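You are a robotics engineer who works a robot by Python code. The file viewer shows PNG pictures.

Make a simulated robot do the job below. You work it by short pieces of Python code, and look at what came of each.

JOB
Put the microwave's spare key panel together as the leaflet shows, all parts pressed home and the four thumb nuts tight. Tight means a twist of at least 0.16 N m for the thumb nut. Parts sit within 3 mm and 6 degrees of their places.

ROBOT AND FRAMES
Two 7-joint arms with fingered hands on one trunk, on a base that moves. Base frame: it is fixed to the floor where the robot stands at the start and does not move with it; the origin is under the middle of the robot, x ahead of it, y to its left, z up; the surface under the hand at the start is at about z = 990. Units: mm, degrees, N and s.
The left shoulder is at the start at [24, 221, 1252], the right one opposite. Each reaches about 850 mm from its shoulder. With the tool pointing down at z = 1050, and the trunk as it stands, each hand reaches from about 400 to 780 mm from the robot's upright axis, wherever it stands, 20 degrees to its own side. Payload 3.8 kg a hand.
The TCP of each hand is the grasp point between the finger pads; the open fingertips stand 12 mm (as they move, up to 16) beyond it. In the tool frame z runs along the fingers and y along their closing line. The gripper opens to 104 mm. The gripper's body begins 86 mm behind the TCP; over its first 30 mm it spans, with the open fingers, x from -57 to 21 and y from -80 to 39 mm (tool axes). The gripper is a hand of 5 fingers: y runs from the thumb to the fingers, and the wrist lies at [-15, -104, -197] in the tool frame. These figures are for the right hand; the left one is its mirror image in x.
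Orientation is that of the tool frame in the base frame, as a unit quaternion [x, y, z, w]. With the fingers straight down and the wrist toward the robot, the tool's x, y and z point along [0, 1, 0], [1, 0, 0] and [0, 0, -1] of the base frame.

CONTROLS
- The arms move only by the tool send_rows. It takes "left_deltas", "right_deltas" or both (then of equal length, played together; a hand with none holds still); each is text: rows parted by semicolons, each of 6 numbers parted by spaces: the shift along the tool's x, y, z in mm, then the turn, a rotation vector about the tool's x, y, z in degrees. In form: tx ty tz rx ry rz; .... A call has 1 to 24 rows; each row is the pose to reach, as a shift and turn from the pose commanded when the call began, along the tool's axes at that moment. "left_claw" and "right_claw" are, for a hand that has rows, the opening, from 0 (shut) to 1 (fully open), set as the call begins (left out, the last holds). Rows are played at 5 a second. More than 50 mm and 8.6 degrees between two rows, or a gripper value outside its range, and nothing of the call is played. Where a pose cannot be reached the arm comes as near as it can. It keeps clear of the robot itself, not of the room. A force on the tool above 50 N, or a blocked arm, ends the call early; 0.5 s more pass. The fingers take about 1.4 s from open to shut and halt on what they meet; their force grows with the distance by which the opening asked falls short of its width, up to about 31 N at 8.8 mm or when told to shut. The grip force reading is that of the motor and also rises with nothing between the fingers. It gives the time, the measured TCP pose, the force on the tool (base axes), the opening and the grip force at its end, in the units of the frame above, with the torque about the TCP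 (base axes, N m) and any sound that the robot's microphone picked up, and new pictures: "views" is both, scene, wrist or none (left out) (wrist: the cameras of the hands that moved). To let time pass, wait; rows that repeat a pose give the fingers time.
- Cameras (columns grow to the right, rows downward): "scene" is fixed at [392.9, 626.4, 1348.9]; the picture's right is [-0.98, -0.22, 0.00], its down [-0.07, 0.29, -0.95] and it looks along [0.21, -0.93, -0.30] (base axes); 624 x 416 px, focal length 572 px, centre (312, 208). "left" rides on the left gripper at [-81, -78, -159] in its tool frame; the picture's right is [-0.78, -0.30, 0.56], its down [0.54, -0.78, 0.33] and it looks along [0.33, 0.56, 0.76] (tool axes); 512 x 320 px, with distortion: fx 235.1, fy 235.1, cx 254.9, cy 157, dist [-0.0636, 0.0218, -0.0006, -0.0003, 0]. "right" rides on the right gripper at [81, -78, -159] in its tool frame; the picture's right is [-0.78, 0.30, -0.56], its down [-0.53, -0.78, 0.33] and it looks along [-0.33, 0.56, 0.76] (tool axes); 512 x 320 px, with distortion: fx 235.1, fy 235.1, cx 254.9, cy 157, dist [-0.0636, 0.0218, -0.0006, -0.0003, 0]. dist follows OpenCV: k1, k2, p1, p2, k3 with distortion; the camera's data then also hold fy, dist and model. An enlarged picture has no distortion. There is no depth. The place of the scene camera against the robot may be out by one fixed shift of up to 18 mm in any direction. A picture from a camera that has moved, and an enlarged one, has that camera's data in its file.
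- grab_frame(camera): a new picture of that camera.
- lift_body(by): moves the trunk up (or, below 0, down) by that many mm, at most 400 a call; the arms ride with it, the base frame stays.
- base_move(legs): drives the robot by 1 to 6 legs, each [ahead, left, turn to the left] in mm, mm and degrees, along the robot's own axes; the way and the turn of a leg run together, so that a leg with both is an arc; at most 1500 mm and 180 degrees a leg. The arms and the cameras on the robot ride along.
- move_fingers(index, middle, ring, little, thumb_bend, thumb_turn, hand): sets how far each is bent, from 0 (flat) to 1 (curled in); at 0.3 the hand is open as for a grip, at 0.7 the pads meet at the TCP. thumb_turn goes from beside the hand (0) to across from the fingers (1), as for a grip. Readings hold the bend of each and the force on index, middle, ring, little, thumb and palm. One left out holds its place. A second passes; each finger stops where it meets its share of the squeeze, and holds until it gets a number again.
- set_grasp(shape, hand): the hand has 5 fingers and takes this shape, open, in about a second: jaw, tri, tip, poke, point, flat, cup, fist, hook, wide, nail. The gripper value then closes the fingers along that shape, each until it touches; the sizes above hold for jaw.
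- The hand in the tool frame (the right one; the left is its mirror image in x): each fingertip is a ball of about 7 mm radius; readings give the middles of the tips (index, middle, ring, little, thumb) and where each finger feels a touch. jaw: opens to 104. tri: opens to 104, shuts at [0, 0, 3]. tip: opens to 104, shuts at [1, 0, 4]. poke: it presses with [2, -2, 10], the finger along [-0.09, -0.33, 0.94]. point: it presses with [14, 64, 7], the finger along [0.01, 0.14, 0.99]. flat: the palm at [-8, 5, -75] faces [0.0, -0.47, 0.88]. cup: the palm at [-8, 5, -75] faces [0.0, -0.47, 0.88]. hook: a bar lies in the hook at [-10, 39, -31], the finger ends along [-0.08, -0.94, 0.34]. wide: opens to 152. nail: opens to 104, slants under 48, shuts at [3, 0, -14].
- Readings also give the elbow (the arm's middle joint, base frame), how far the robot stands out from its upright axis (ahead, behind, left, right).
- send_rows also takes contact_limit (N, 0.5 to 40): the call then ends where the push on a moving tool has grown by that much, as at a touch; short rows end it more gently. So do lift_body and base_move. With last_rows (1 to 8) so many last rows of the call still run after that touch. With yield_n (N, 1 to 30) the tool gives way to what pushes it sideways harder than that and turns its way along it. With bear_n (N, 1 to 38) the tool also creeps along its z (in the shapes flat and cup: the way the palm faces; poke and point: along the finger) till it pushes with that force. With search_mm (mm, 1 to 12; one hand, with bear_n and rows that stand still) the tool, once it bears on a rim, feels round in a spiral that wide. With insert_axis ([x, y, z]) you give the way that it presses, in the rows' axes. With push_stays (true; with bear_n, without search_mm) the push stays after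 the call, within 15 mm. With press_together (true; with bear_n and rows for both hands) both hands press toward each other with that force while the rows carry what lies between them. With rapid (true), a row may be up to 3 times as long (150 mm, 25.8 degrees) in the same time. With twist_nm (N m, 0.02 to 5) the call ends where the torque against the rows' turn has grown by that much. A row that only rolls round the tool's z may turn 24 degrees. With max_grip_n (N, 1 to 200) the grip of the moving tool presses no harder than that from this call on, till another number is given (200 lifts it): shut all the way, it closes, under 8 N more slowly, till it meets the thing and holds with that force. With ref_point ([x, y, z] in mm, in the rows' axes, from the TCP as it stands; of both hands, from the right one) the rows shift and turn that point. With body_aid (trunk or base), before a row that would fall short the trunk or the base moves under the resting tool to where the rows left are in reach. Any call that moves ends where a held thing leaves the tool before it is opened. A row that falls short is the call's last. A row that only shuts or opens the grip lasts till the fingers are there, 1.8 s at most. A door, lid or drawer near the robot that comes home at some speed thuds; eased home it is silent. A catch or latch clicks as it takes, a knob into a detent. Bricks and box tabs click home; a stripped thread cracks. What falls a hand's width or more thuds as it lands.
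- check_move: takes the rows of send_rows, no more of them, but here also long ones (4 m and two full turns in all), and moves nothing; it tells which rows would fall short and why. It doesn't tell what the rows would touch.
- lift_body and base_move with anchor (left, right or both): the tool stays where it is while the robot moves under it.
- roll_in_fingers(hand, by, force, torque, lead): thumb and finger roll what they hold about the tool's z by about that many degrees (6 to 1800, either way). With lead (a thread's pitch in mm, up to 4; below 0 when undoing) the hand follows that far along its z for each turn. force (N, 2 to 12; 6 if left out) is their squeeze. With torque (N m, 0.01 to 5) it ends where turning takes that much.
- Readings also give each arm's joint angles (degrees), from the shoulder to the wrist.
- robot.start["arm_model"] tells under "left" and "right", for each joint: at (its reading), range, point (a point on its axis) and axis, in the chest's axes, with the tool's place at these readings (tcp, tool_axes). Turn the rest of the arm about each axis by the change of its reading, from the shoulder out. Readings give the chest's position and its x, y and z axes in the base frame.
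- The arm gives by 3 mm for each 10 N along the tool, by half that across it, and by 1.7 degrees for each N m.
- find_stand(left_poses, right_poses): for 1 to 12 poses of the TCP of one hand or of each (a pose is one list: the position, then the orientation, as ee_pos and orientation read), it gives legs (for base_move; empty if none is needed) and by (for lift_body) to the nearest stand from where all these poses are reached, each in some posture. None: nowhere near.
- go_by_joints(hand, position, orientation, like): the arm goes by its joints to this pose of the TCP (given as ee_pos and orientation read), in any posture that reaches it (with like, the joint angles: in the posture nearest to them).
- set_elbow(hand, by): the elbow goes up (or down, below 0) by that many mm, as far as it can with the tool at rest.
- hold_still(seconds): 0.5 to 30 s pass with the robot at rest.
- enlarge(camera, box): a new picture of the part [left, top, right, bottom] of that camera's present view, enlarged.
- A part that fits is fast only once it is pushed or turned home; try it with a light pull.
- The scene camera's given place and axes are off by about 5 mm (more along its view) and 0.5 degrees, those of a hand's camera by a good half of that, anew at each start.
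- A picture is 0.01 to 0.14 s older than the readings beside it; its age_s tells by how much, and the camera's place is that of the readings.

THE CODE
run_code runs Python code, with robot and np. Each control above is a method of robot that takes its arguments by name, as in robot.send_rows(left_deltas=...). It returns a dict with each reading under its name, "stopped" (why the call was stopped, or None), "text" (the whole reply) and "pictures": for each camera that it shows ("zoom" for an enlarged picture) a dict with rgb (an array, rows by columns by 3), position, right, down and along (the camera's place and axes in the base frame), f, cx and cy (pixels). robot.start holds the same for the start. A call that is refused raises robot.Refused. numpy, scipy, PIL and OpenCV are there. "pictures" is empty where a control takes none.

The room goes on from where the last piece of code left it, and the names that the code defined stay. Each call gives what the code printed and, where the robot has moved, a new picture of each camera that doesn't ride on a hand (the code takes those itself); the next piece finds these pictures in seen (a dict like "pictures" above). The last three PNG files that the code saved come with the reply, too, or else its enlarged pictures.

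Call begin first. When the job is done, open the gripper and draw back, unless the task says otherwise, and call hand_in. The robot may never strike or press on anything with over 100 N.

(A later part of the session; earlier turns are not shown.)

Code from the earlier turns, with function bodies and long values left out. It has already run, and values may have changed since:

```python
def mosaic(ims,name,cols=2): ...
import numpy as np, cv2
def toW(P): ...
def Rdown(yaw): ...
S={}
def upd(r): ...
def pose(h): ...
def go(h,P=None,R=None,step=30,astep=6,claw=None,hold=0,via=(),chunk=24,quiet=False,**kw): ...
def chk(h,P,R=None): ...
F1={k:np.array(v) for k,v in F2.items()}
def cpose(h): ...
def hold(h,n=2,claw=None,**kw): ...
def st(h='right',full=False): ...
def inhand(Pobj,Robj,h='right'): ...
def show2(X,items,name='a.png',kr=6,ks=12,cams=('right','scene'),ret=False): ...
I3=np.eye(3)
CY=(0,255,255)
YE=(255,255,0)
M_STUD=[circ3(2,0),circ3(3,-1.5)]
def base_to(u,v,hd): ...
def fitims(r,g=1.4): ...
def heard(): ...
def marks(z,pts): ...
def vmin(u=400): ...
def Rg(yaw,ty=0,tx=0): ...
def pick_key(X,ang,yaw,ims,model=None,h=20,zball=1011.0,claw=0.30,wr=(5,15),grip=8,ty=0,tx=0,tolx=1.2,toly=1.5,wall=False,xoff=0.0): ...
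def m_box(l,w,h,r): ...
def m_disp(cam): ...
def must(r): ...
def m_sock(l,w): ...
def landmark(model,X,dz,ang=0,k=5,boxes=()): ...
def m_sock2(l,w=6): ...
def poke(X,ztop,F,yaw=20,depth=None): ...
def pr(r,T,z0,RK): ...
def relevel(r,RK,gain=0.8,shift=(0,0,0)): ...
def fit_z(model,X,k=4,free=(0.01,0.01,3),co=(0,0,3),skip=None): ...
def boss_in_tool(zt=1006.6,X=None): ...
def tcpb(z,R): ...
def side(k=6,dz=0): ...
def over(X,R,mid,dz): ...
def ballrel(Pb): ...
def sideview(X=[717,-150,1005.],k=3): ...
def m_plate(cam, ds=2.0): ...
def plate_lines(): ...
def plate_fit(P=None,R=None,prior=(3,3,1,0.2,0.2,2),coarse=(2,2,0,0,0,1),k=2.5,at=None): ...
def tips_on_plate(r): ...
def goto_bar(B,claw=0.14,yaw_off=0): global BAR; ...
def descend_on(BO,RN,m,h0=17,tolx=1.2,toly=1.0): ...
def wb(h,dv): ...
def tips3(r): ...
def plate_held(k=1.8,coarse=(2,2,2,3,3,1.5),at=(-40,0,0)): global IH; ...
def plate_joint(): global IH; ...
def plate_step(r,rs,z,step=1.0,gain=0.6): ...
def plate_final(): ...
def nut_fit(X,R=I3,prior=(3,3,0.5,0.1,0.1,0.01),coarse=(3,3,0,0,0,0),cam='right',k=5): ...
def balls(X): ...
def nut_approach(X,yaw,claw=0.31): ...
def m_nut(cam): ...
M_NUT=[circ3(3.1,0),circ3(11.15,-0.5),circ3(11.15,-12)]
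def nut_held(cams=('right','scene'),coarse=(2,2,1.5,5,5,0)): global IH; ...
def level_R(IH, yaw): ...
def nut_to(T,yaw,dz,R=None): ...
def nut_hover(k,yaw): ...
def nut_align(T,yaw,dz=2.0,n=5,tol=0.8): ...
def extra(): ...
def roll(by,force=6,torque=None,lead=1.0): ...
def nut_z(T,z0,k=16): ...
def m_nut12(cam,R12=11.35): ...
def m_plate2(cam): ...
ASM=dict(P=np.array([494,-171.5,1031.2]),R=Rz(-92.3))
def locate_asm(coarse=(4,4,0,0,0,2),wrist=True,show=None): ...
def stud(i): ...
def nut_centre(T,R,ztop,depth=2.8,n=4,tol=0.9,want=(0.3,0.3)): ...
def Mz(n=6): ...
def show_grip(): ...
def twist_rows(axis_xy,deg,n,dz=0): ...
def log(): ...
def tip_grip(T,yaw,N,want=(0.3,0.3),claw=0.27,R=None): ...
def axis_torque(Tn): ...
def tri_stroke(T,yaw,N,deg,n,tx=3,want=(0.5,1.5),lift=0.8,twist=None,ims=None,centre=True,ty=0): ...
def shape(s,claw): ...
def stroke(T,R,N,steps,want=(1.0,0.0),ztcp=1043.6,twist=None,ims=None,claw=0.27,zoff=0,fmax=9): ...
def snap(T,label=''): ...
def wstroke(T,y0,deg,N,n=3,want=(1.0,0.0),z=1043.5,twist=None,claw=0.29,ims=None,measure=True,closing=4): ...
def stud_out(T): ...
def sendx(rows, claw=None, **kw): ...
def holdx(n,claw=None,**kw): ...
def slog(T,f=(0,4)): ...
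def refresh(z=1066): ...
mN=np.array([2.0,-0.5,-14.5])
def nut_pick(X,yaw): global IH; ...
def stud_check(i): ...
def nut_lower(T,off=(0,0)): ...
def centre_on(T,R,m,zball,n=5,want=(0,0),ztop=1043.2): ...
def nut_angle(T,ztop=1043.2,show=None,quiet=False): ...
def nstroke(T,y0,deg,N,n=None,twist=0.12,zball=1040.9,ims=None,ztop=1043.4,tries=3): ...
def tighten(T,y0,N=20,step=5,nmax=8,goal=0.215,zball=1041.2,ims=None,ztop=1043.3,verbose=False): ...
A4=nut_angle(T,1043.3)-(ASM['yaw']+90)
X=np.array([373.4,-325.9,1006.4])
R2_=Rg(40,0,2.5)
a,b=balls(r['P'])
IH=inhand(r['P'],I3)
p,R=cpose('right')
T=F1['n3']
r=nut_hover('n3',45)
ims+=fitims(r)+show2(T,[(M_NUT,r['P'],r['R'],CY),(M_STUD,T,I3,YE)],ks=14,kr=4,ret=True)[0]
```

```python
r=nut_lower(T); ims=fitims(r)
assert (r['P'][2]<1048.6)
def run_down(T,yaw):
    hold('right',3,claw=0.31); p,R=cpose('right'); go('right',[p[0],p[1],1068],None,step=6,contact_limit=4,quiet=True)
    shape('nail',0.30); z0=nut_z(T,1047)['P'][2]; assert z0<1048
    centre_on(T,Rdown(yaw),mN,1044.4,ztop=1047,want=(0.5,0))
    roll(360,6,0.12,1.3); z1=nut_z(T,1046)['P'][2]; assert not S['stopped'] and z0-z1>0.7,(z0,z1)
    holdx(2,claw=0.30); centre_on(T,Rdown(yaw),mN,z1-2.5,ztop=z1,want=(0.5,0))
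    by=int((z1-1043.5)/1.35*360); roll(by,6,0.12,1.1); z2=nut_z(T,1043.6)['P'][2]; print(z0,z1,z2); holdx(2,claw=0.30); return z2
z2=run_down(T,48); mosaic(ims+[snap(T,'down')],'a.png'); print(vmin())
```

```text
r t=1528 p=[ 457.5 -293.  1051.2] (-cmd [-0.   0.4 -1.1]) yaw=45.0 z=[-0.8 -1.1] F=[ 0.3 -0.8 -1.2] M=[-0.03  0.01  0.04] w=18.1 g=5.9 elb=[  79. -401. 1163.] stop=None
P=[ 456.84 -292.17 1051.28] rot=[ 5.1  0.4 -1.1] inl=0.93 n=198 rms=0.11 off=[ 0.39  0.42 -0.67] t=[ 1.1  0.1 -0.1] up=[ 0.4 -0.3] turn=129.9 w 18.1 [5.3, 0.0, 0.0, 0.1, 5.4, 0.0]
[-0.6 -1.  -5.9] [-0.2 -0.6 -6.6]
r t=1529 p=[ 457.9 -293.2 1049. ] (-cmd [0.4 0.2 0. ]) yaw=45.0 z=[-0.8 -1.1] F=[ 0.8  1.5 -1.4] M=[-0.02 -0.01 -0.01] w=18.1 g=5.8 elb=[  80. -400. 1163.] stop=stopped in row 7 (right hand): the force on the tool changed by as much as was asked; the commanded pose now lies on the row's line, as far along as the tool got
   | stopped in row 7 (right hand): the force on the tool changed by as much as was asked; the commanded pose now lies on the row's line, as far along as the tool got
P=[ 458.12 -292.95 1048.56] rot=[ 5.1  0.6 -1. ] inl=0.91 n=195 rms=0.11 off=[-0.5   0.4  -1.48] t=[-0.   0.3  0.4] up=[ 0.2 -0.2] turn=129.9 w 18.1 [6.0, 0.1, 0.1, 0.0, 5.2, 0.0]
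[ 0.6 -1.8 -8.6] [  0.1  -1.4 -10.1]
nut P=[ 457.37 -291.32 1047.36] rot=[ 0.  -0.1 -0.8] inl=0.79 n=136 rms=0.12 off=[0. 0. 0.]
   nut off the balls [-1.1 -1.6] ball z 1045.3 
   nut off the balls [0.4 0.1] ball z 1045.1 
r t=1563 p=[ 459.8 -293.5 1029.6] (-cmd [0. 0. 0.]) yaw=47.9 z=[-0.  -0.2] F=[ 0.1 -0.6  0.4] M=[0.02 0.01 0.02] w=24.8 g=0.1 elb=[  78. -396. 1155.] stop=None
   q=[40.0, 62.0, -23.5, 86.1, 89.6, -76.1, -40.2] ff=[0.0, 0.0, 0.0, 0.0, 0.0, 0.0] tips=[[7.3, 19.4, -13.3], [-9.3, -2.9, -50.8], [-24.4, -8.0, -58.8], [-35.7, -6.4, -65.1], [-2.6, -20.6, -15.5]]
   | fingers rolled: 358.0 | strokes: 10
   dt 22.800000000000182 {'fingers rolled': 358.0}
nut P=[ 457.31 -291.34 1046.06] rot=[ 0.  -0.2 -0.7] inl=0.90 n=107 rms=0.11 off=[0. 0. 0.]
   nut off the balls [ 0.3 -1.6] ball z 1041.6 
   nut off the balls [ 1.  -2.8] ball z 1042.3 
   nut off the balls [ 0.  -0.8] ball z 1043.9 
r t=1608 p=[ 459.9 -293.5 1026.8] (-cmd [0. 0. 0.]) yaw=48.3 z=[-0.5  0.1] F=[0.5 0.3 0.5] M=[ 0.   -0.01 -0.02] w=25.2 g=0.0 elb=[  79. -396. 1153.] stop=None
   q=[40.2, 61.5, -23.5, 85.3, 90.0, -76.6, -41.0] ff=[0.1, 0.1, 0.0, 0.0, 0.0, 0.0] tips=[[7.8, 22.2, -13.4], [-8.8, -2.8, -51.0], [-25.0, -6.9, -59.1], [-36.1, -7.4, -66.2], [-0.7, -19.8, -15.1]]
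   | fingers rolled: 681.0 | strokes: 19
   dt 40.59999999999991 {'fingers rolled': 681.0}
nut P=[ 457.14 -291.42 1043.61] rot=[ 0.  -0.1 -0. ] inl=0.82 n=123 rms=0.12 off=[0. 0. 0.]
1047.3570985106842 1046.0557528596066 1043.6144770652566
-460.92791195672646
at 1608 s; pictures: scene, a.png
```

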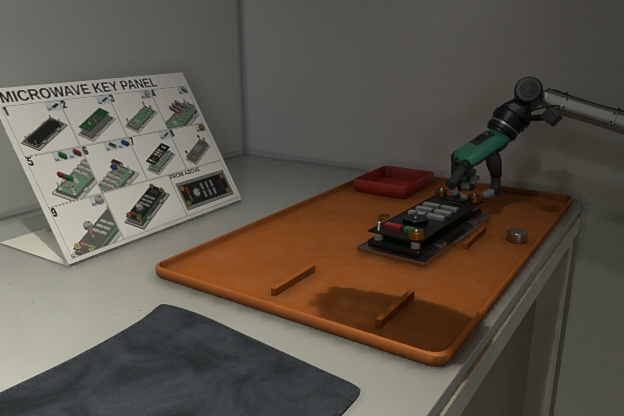

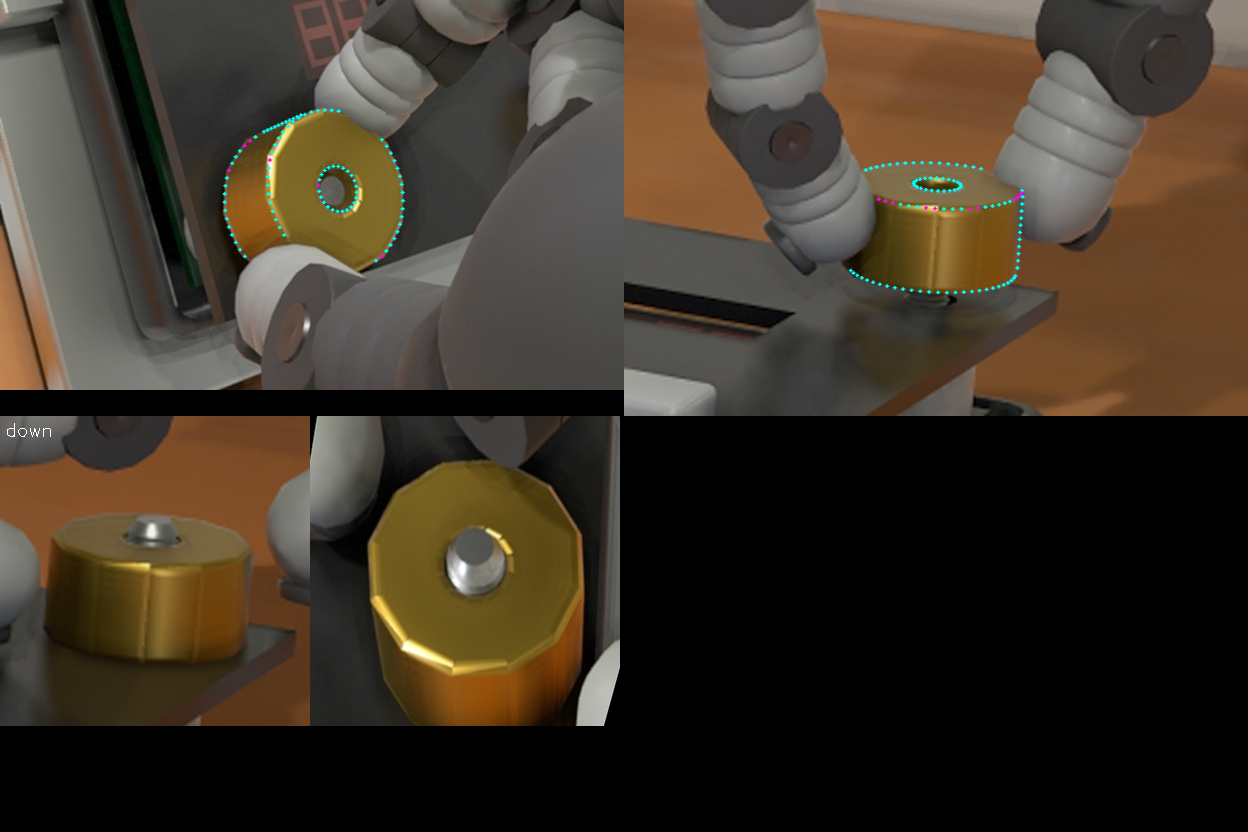

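```python
for k in range(4):
    ims=[]; tq=tighten(T,68,N=17,ims=ims,zball=1041.3,nmax=8)
    if max(tq)>0.215 or heard(): break
mosaic(ims[-8:],'a.png'); print(vmin())
```

```text
nut off the balls [ 0.3 -1.7] ball z 1040.8 
   nut off the balls [-0.6 -2.7] ball z 1041.6 
   nut off the balls [1.1 0.3] ball z 1042.2 
 t=1615.3 yaw=68 Tq=0.012 Ft=[ 0.2  1.1 -0.4] g=8.0 w=18.0 ff=[7.4, 6.5] tips=[[3.8, 17.4, -14.0], [3.2, -16.6, -15.5]] touch=[[2.2, 12.4, -12.3], [1.3, -11.3, -14.0]] give=[ 0.2 -0.1 -1. ] [ 0.2 -0.1  0.1]  
    5: 0.012 [0.01] [-1.   1.2  0.6] 
    10: -0.047 [-0.05] [-2.1  1.6 -3.2] 
    15: 0.025 [0.02] [-1.1  3.1 -3.1] 
    20: 0.074 [0.07] [-2.1  2.6 -3. ] 
    25: 0.055 [0.05] [-0.8  3.5 -3. ] 
    30: 0.120 [0.15 0.13 0.08 0.12] [-2.   2.5 -2. ] 
    35: 0.086 [0.09] [-0.4  1.5 -2.6] 
    40: 0.110 [0.11] [-1.   2.5 -4.4] 
 t=1624.0 yaw=28 Tq=0.110 Ft=[-1.   2.5 -4.4] g=17.1 w=17.2 ff=[17.0, 14.5] tips=[[4.3, 16.7, -13.3], [3.8, -16.0, -14.7]] touch=[[3.4, 12.4, -10.2], [2.5, -10.8, -10.5]] give=[ 0.1  0.4 -0.1] [-0.3 -0.3 -0.3]  
==> wrist 40 nut 17.3 -> 14.1, cw 3.2 (mod 30) []
   nut off the balls [-2.4 -2. ] ball z 1040.6 
   nut off the balls [ 1.4 -2.6] ball z 1040.7 
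   nut off the balls [ 0.4 -0.1] ball z 1040.8 
 t=1634.5 yaw=68 Tq=0.011 Ft=[-2.9  2.4 -1.4] g=17.1 w=16.2 ff=[16.4, 14.6] tips=[[4.1, 15.9, -13.9], [3.7, -16.1, -14.5]] touch=[[2.1, 11.1, -8.5], [1.4, -12.5, -11.8]] give=[-1.2  0.4  0. ] [-0. -0.  0.]  
    5: 0.111 [0.11] [ 0.9  0.3 -1. ] 
    10: 0.111 [0.11] [-2.4  2.2 -0.7] 
    15: 0.109 [0.11] [-1.4 -0.1 -0.9] 
    20: 0.162 [0.15 0.19 0.13 0.17] [-0.7  0.8 -1.7] 
    25: 0.142 [0.14 0.13 0.13 0.17] [-0.9  1.9  0.1] 
    30: 0.136 [0.14] [1.3 1.7 0.3] 
    35: 0.130 [0.13] [ 3.6  3.1 -1.7] 
    40: 0.178 [0.15 0.19 0.21 0.17] [ 3.   1.8 -0.7] 
 t=1645.3 yaw=28 Tq=0.165 Ft=[ 6.4  3.5 -1. ] g=17.3 w=15.3 ff=[18.9, 15.0] tips=[[3.7, 15.2, -12.9], [5.6, -17.2, -14.9]] touch=[[0.7, 11.4, -7.5], [1.6, -11.5, -8.9]] give=[2.5 2.  0.7] [-0.3 -0.2 -0.4]  
==> wrist 40 nut 14.1 -> 20.3, cw 23.8 (mod 30) []
   nut off the balls [-0.6 -5.4] ball z 1041.2 
   nut off the balls [-0.5 -0.1] ball z 1042.3 
   nut off the balls [-0.1 -0.1] ball z 1041.8 
 t=1655.4 yaw=68 Tq=-0.068 Ft=[-1.9  2.8 -0.2] g=17.2 w=16.8 ff=[15.0, 12.9] tips=[[3.9, 16.3, -13.7], [2.8, -16.9, -15.2]] touch=[[2.6, 11.0, -8.8], [2.0, -11.3, -11.8]] give=[-1.8  1.4 -0.5] [-0.1 -0.2  0.2]  
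    5: 0.015 [0.01] [ 0.3  1.2 -0.7] 
    10: 0.168 [0.17 0.11 0.18 0.2 ] [ 2.   0.7 -0.6] 
    15: 0.126 [0.13] [-0.2  1.6  0. ] 
    20: 0.142 [0.15 0.14 0.15 0.14] [ 1.4  2.9 -0.4] 
    25: 0.154 [0.2  0.19 0.1  0.13] [ 3.3  1.3 -1.2] 
    30: 0.183 [0.18 0.18 0.18 0.2 ] [ 4.1  2.2 -1. ] 
    35: 0.217 [0.17 0.23 0.24 0.23] [ 4.5  1.2 -0.3] 
 t=1667.9 yaw=33 Tq=0.228 Ft=[ 4.1  2.4 -0.7] g=17.6 w=16.5 ff=[17.7, 14.5] tips=[[4.8, 16.0, -13.4], [4.0, -16.6, -15.2]] touch=[[1.4, 10.7, -7.9], [1.6, -10.8, -9.6]] give=[1.  1.1 0.4] [-0.2 -0.1 -0.5]  
==> wrist 35 nut 20.0 -> 15.8, cw 4.2 (mod 30) []
-476.22978025592874
at 1670 s; pictures: scene, a.png
```

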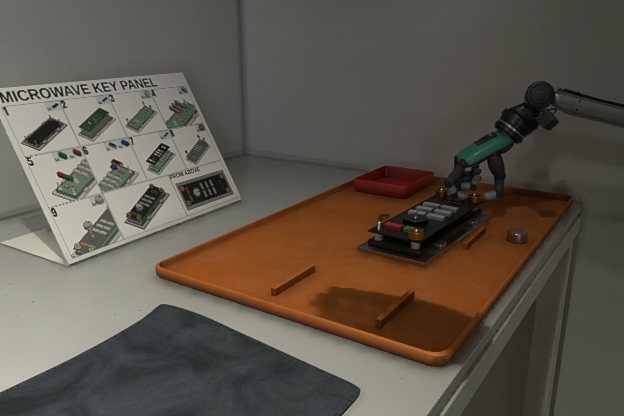

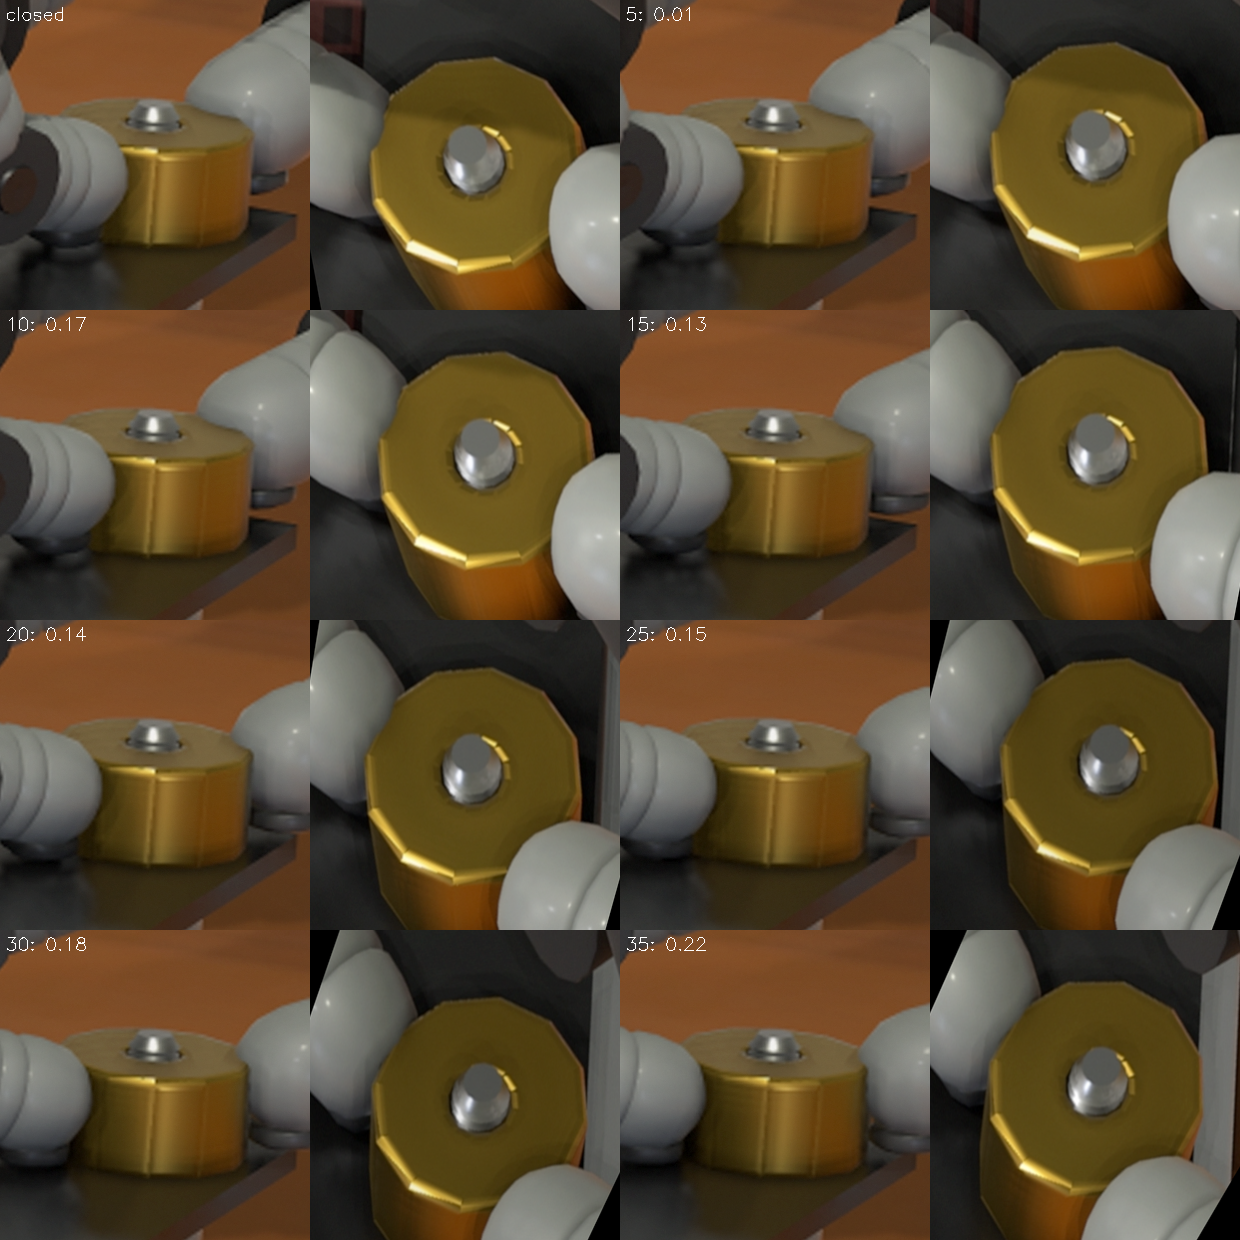

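```python
ims=[]; tq=tighten(T,62,N=22,ims=ims,zball=1043.0,nmax=7,goal=0.235,verbose=False)
mosaic(ims[-8:],'a.png'); print(vmin())
```

```text
nut off the balls [-0.2 -2.7] ball z 1042.0 
   nut off the balls [ 1.6 -2.1] ball z 1042.8 
   nut off the balls [ 1.9 -1.7] ball z 1043.2 
   nut off the balls [ 1.1 -0.3] ball z 1041.6 
 t=1677.8 yaw=62 Tq=-0.010 Ft=[ 2.2  0.9 -2.7] g=22.0 w=14.9 ff=[19.4, 18.6] tips=[[7.1, 15.0, -12.3], [2.4, -16.9, -15.2]] touch=[[3.3, 11.3, -6.7], [-0.2, -10.8, -9.6]] give=[-0.1  0.7 -0.9] [ 0.  -0.2 -0.1]  
    5: 0.240 [0.2  0.25 0.25 0.27] [ 7.6 -0.3 -0.1] 
 t=1680.2 yaw=58 Tq=0.266 Ft=[ 8.2  2.8 -1. ] g=22.2 w=14.9 ff=[24.4, 17.8] tips=[[1.7, 15.2, -12.7], [4.0, -16.9, -14.8]] touch=[[-2.4, 10.8, -7.2], [0.9, -11.2, -8.3]] give=[ 3.8  0.4 -0.3] [-0.   0.  -0.6]  
==> wrist 5 nut 15.6 -> 2.4, cw 13.2 (mod 30) []
-454.22978025592874
at 1683 s; pictures: scene, a.png
```

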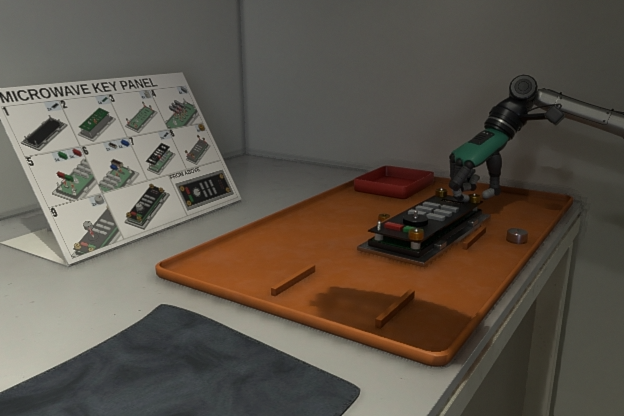

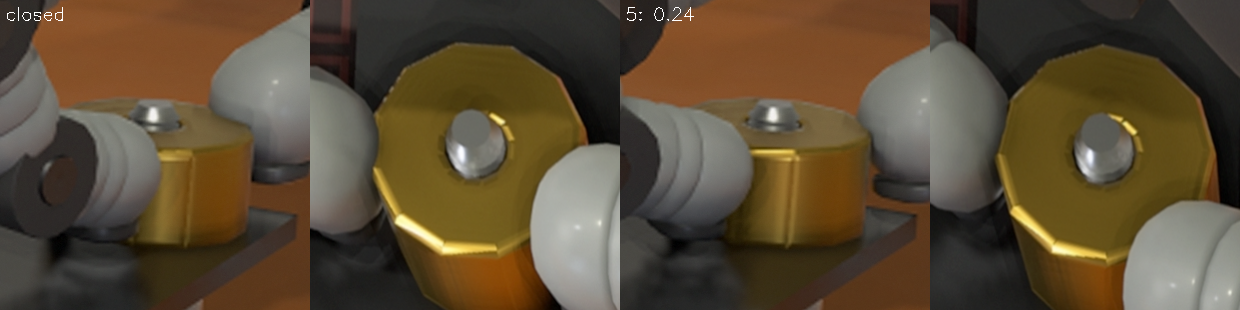

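```python
refresh(1050); go('right',[T[0],T[1],1056],Rdown(45),step=6,astep=8,hold=1,quiet=True)
locate_asm(wrist=False,coarse=(2,2,0,0,0,1)); A3=nut_angle(T,1043.3)-(ASM['yaw']+90); print(A3); nut_z(T,1043.3)
shape('tip',0.31)
p,R=cpose('right'); go('right',[p[0],p[1],1130],None,step=20,quiet=True); go('right',[470,-250,1130],Rdown(45),step=20,hold=1,quiet=True)
base_to(-5,78,20)
for X,yw in [((593.7,-193,1007),88),((533,-53,1050),-30),((533,-53,1026),-60),((533,-53,1026),-25),((533,-53,1050),110)]: print(X,yw,chk('right',X,Rdown(yw))[:160].split('\n')[0])
```

```text
scene P=[ 495.72 -172.33 1031.2 ] rot=[-92.6  -0.   -0. ] inl=0.97 n=460 rms=0.07 off=[0. 0. 0.]
  nut angle 2.1 amp 0.13 n 181 res 0.032
4.733149906094906
nut P=[ 457.29 -291.34 1043.4 ] rot=[-0.   0.1 -0.7] inl=0.81 n=135 rms=0.10 off=[0. 0. 0.]
base [-8.09 77.44 19.6 ] None [585.0, 392.0, 559.0, 532.0]
r t=1694 p=[ 596.9  -54.1 1130.6] (-cmd [0. 0. 0.]) yaw=64.4 z=[-0.2 -0.2] F=[ 0.1  0.6 -0.1] M=[-0.02  0.02 -0.02] w=33.1 g=0.1 elb=[ 312. -298. 1174.] stop=None
(593.7, -193, 1007) 88 every row is in reach
(533, -53, 1050) -30 every row is in reach
(533, -53, 1026) -60 every row is in reach
(533, -53, 1026) -25 every row is in reach
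(533, -53, 1050) 110 every row is in reach
at 1694 s; pictures: scene, 3291_zoom.png, 3293_zoom.png, 3295_zoom.png
```

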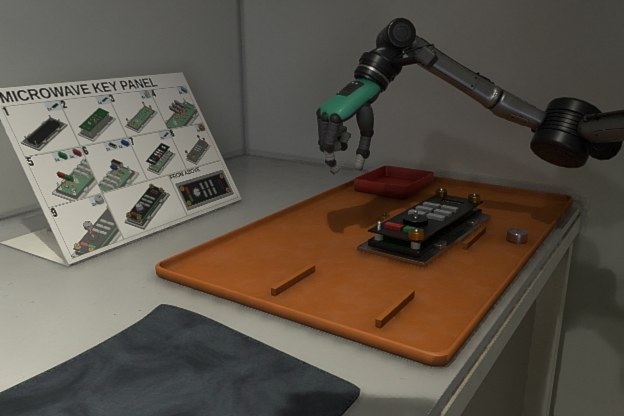

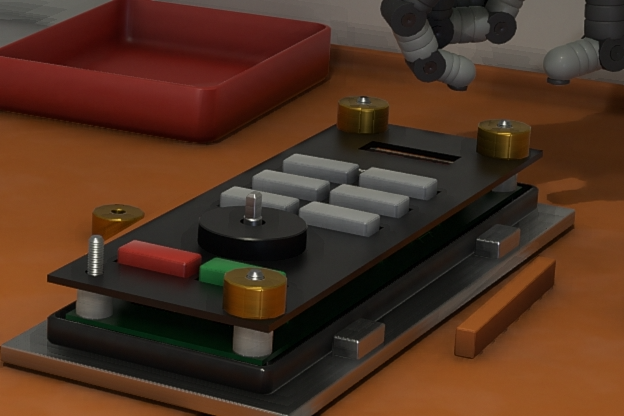

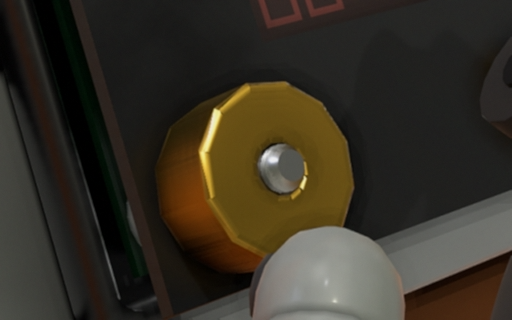

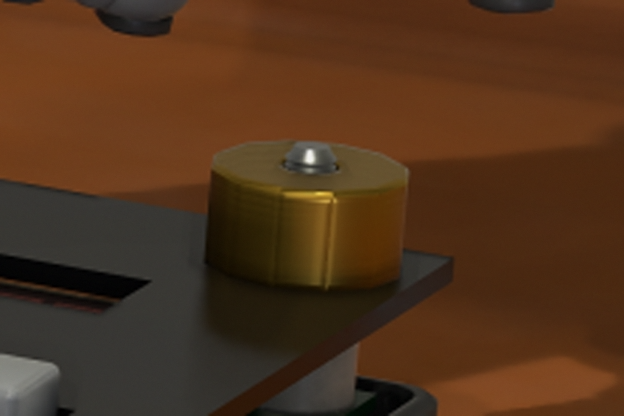

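```python
X=(593.7,-193.1)
r=nut_approach(X,89); ims=fitims(r)
a,b=balls(r['P']); print(a[2],b[2]); assert max(a[2],b[2])<-1.0
hold('right',6,claw=0.0,max_grip_n=6); st('right',True)
assert 15<S['right_gripper_width']<25
r=nut_fit(r['P']); IH=inhand(r['P'],I3)
p,R=cpose('right'); must(go('right',p+[0,0,14],None,step=4,hold=1,quiet=True)); r=nut_held(); ims+=fitims(r)
assert IH[0][2]<2.2
mosaic(ims,'a.png')
```

```text
P=[ 595.01 -193.75 1006.38] rot=[ 0. -0. -0.] inl=0.86 n=124 rms=0.12 off=[0. 0. 0.]
  off [-3.6  0.7 -6.1] inl 0.82
  off [ 0.4  0.8 -5. ] inl 0.80
r t=1702 p=[ 594.8 -192.7 1007.7] (-cmd [0.5 0.7 0. ]) yaw=89.0 z=[-0.   0.1] F=[-0.2 -0.7  1.6] M=[-0.02  0.02  0.02] w=33.4 g=0.1 elb=[ 285. -320. 1159.] stop=stopped in row 13 (right hand): the force on the tool changed by as much as was asked; the commanded pose now lies on the row's line, as far along as the tool got
   | stopped in row 13 (right hand): the force on the tool changed by as much as was asked; the commanded pose now lies on the row's line, as far along as the tool got
P=[ 594.   -192.06 1006.84] rot=[ 0. -0. -0.] inl=0.82 n=134 rms=0.12 off=[0. 0. 0.] idx [-0.4 22.2  2.3] th [ -1.4 -24.    1.7] [None, None, None, None, [3.9, -27.3, 11.9]]
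-2.29189997200001 -1.6830443407860685
r t=1704 p=[ 594.5 -192.1 1007.9] (-cmd [0.2 1.3 0.2]) yaw=89.1 z=[ 0.2 -0.1] F=[-0.3  1.7  2.3] M=[0.05 0.02 0.  ] w=15.9 g=6.1 elb=[ 284. -321. 1158.] stop=None
   q=[41.6, 61.5, -19.7, 67.5, 97.0, -93.0, -75.9] ff=[8.1, 0.0, 0.0, 0.0, 5.5, 0.0] tips=[[-0.3, 16.7, 4.1], [-8.4, -3.1, -57.9], [-25.6, -4.7, -64.4], [-35.7, -5.9, -70.3], [0.7, -16.4, 3.0]]
P=[ 593.54 -192.53 1019.07] rot=[-0.   1.4 -1.8] inl=0.92 n=152 rms=0.11 off=[ 0.27  0.15 -0.04] t=[-0.6  0.   0.9] up=[-1.5  1.6] turn=179.1 w 15.8 [6.2, 0.1, 0.0, 0.0, 6.2, 0.0]
at 1706 s; pictures: scene, a.png
```

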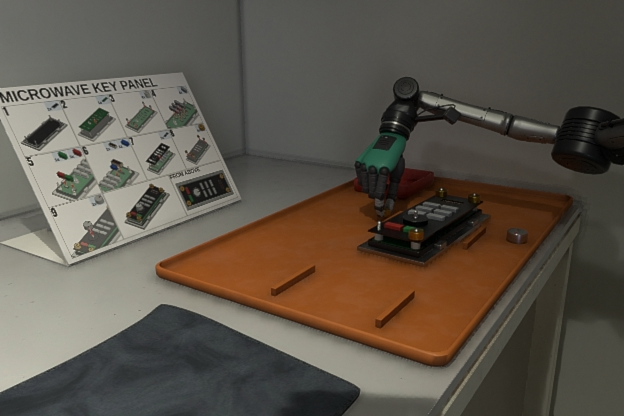

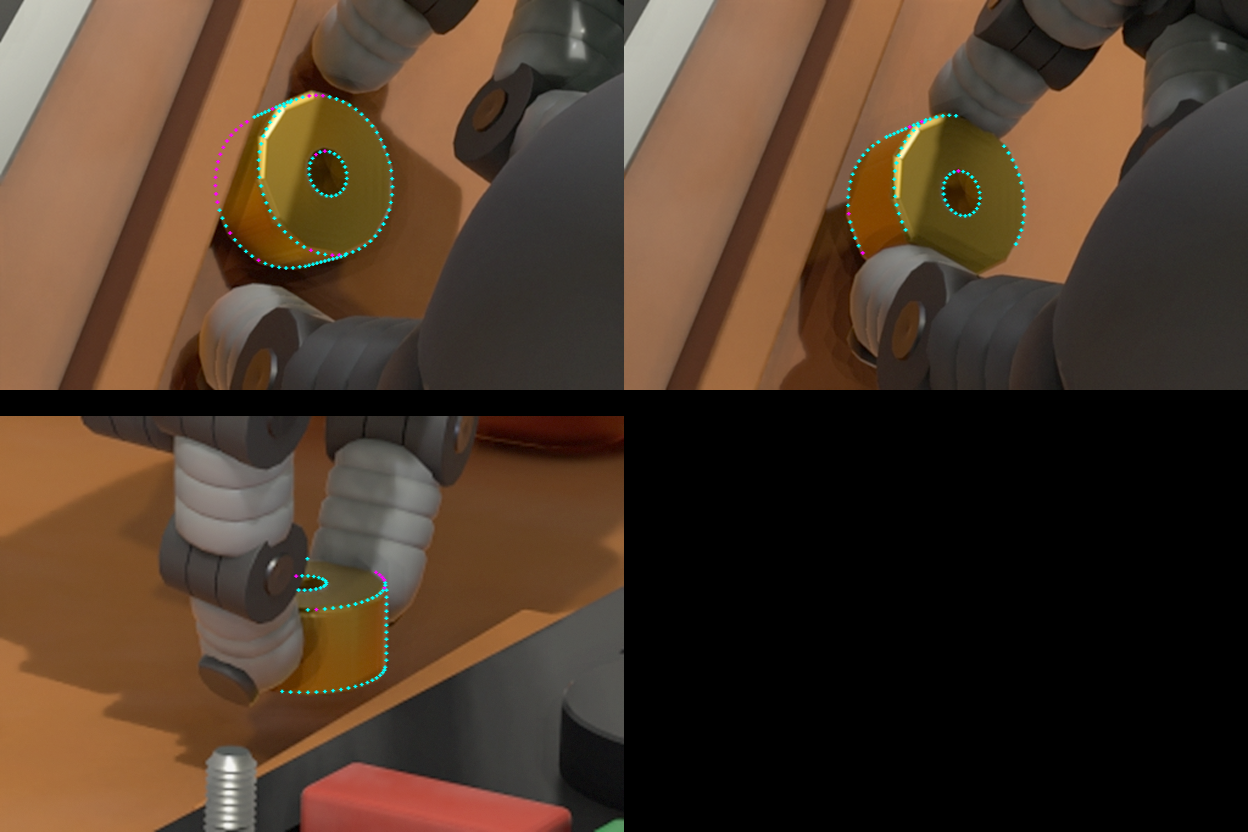

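```python
F1['n2']=stud(2); T=F1['n2']; print(T)
r=nut_hover('n2',-25); st('right',True)
ims=fitims(r)+show2(T,[(M_NUT,r['P'],r['R'],CY),(M_STUD,T,I3,YE)],ks=14,kr=4,ret=True)[0]; mosaic(ims,'a.png')
```

```text
[ 534.24  -53.12 1045.2 ]
P=[ 531.85  -54.74 1068.5 ] rot=[-114.2   -1.4   -0.7] inl=0.92 n=170 rms=0.10 off=[ 0.76  0.59 -0.41] t=[-3.4  1.  -0.9] up=[-0.3  2.1] turn=179.1 w 16.7 [5.9, 0.0, 0.0, 0.0, 6.0, 0.0]
P=[ 533.94  -52.11 1059.38] rot=[-113.9   -0.5    0.2] inl=0.93 n=177 rms=0.11 off=[-0.34  0.47 -1.59] t=[-2.2  0.3 -1.2] up=[-0.1  1.9] turn=179.1 w 16.7 [6.0, 0.1, 0.1, 0.1, 6.1, 0.1]
bottom - tip [-0.3  0.9  2.2]  scene [-0.7  1.4  0.6]
r t=1713 p=[ 534.6  -50.1 1058.1] (-cmd [-0.1 -0.3 -0.5]) yaw=-24.7 z=[ 1.7 -1.4] F=[-0.   0.4  0.1] M=[ 0.03 -0.01 -0.01] w=16.7 g=5.6 elb=[ 295. -295. 1136.] stop=None
   q=[44.0, 55.6, -35.2, 121.7, 31.4, -110.4, 78.7] ff=[6.0, 0.1, 0.1, 0.1, 6.1, 0.1] tips=[[-0.3, 16.7, 4.1], [-8.2, -2.7, -59.2], [-25.0, -4.0, -65.6], [-37.1, -6.2, -69.8], [-1.6, -16.3, 3.1]]
at 1713 s; pictures: scene, a.png
```

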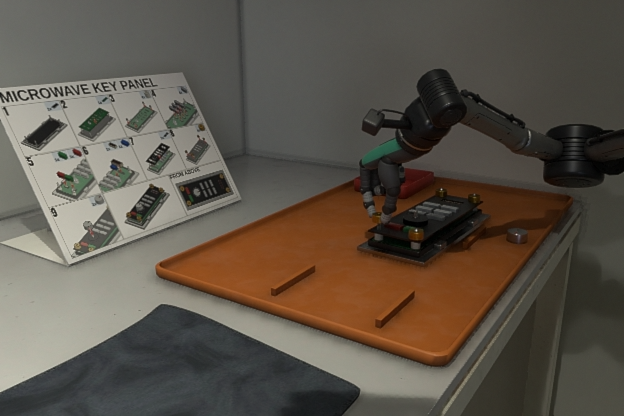

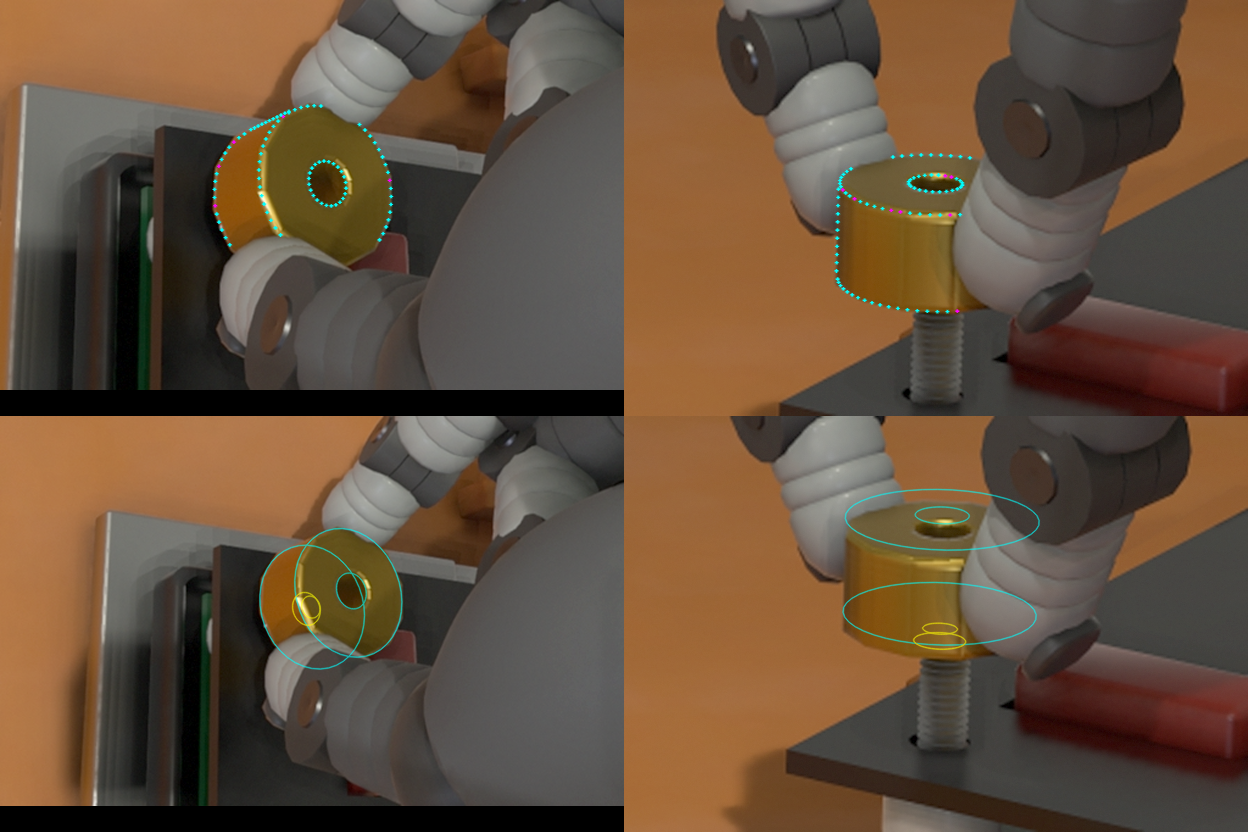

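```python
T=T+[-0.5,0,0]
r=nut_lower(T,(0,-0.6)); mosaic(fitims(r),'a.png')
for yw in (-30,-45,-60): print(chk('right',(533,-53,1026),Rdown(yw))[:200].split('\n')[0])
```

```text
r t=1717 p=[ 534.8  -50.8 1052.4] (-cmd [ 0.  -0.4  1.4]) yaw=-24.7 z=[ 1.7 -1.4] F=[-0.3 -2.   1.3] M=[0.02 0.05 0.  ] w=16.4 g=6.4 elb=[ 294. -298. 1138.] stop=None
P=[ 533.52  -50.85 1051.83] rot=[-113.9   -4.7    1.2] inl=0.91 n=157 rms=0.10 off=[-0.53  0.14 -0.96] t=[-0.5 -1.2  0.5] up=[4.1 0.9] turn=179.0 w 16.4 [6.4, 0.1, 0.0, 0.0, 5.9, 0.0]
[-0.4  1.3 -5.3] [-0.9  1.4 -6.3]
r t=1719 p=[ 533.5  -52.1 1047.1] (-cmd [-1.2 -1.6  0. ]) yaw=-24.9 z=[ 1.7 -1.3] F=[-0.3 -2.5  0.3] M=[ 0.    0.   -0.01] w=16.3 g=5.7 elb=[ 294. -297. 1134.] stop=stopped in row 7 (right hand): the force on the tool changed by as much as was asked; the commanded pose now lies on the row's line, as far along as the tool got
   | stopped in row 7 (right hand): the force on the tool changed by as much as was asked; the commanded pose now lies on the row's line, as far along as the tool got
P=[ 534.11  -54.17 1047.87] rot=[-114.    -0.7    1.2] inl=0.91 n=164 rms=0.11 off=[-0.24  0.34 -1.1 ] t=[-1.7  1.4 -0.7] up=[0.2 0.8] turn=179.1 w 16.3 [6.2, 0.0, 0.0, 0.0, 6.2, 0.0]
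[ 0.5 -1.3 -9.3] [  0.3  -0.9 -10.4]
every row is in reach
every row is in reach
every row is in reach
at 1719 s; pictures: scene, a.png
```

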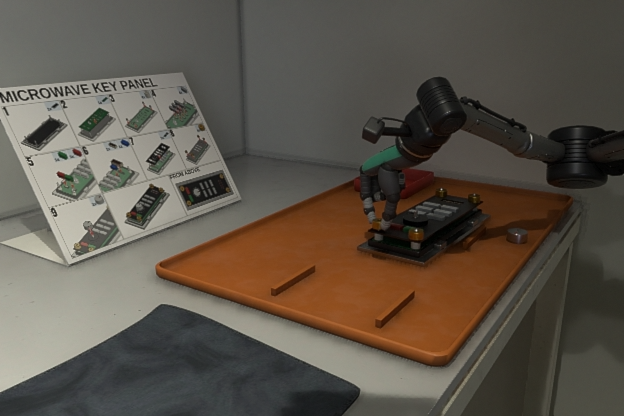

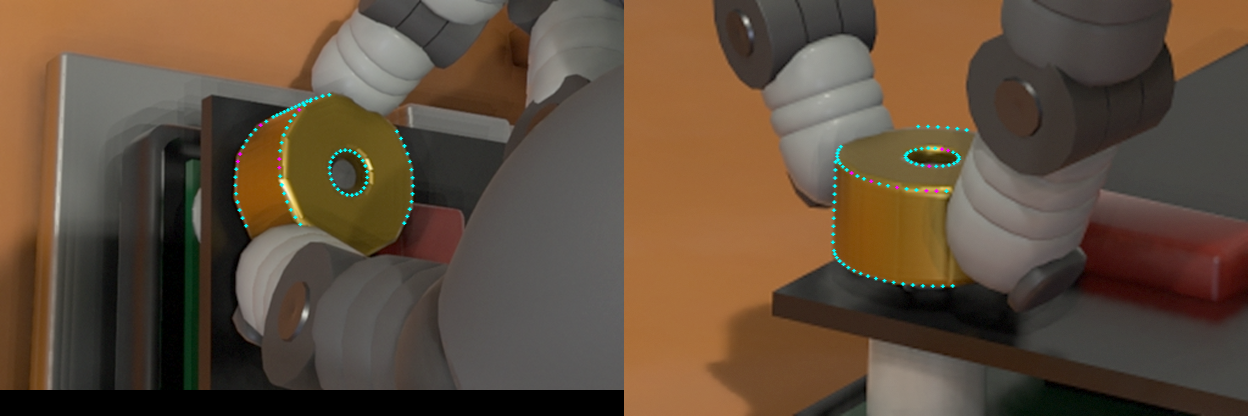

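```python
hold('right',3,claw=0.31); p,R=cpose('right'); go('right',[p[0],p[1],1075],None,step=6,contact_limit=4,quiet=True)
go('right',[540,-30,1130],Rdown(-10),step=15,hold=1,quiet=True)
base_to(-55,78,0)
go('right',[T[0],T[1],1110],Rdown(-35),step=30,hold=1); st('right',True)
go('right',[T[0],T[1],1064],Rdown(-35),step=15,hold=1,quiet=True)
locate_asm(wrist=False,coarse=(2,2,0,0,0,1)); print(stud(2))
r=nut_z(T,1047); T=np.array([r['P'][0],r['P'][1],1045.2])
z2=run_down(T,-35); mosaic([snap(T,'down')],'a.png')
```

```text
base [-49.54  81.87   0.5 ] None [525.0, 348.0, 558.0, 533.0]
r t=1726 p=[ 426.3 -205.1 1130.4] (-cmd [0. 0. 0.]) yaw=-29.4 z=[0.1 0.1] F=[ 0.1  0.7 -0.6] M=[-0.01  0.01  0.01] w=30.6 g=0.1 elb=[ 129. -376. 1166.] stop=None
r t=1728 p=[ 531.8  -52.  1112.8] (-cmd [-0.9  0.5  1.2]) yaw=-34.9 z=[ 0.2 -0.3] F=[-0.5  0.5  0.6] M=[0.02 0.03 0.02] w=30.6 g=0.1 elb=[ 240. -225. 1171.] stop=None
r t=1728 p=[ 531.8  -52.  1112.8] (-cmd [-0.9  0.5  1.2]) yaw=-34.9 z=[ 0.2 -0.3] F=[-0.5  0.5  0.6] M=[0.02 0.03 0.02] w=30.6 g=0.1 elb=[ 240. -225. 1171.] stop=None
   q=[70.8, 21.6, -51.3, 87.8, 25.5, -110.7, 71.3] ff=[0.0, 0.0, 0.1, 0.0, 0.0, 0.0] tips=[[0.4, 24.4, 4.4], [-9.1, -3.1, -46.5], [-25.1, -6.7, -54.4], [-36.6, -7.8, -61.4], [0.4, -24.2, 2.9]]
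scene P=[ 495.73 -172.45 1031.2 ] rot=[-92.6  -0.   -0. ] inl=0.95 n=450 rms=0.08 off=[0. 0. 0.]
[ 534.24  -53.24 1045.2 ]
nut P=[ 533.43  -53.03 1047.04] rot=[ 0.  -0.1 -0.9] inl=0.94 n=110 rms=0.11 off=[0. 0. 0.]
nut P=[ 533.33  -52.91 1047.12] rot=[ 0.  -0.3 -1.1] inl=0.95 n=136 rms=0.11 off=[0. 0. 0.]
   nut off the balls [ 1.3 -1.6] ball z 1045.0 
   nut off the balls [0.1 0.9] ball z 1045.4 
r t=1761 p=[ 532.2  -54.5 1029.2] (-cmd [0. 0. 0.]) yaw=-35.2 z=[-0.2 -0.1] F=[ 1.1 -0.2  0.6] M=[-0.01 -0.    0.  ] w=26.4 g=0.1 elb=[ 219. -237. 1132.] stop=None
   q=[62.9, 23.6, -54.4, 88.2, 22.4, -103.2, 75.3] ff=[0.1, 0.0, 0.0, 0.0, 0.0, 0.0] tips=[[7.1, 20.8, -14.1], [-8.7, -2.7, -50.9], [-25.2, -7.2, -58.7], [-37.3, -6.5, -65.2], [-3.0, -19.8, -14.8]]
   | fingers rolled: 357.0 | strokes: 10
   dt 23.09999999999991 {'fingers rolled': 357.0}
nut P=[ 533.48  -52.97 1045.63] rot=[ 0.  -0.2 -0.6] inl=0.86 n=102 rms=0.11 off=[0. 0. 0.]
   nut off the balls [ 2.5 -0.4] ball z 1042.7 
   nut off the balls [0.6 0.1] ball z 1042.0 
r t=1802 p=[ 532.9  -55.8 1025.7] (-cmd [0. 0. 0.]) yaw=-34.9 z=[ 0.2 -0. ] F=[-0.1 -0.9  0.5] M=[-0.02  0.    0.02] w=24.2 g=0.0 elb=[ 220. -236. 1133.] stop=None
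   q=[62.4, 23.9, -54.3, 88.4, 22.3, -102.6, 75.2] ff=[0.0, 0.1, 0.0, 0.0, 0.0, 0.1] tips=[[8.7, 20.6, -13.3], [-8.7, -3.3, -50.2], [-24.0, -7.1, -57.8], [-35.6, -6.9, -63.7], [-4.6, -18.8, -14.7]]
   | fingers rolled: 570.0 | strokes: 18
   dt 38.09999999999991 {'fingers rolled': 570.0}
nut P=[ 533.72  -53.01 1043.58] rot=[-0.   0.4 -0.1] inl=0.78 n=105 rms=0.13 off=[0. 0. 0.]
1047.1197644175006 1045.634989714465 1043.5784896283594
at 1803 s; pictures: scene, a.png
```

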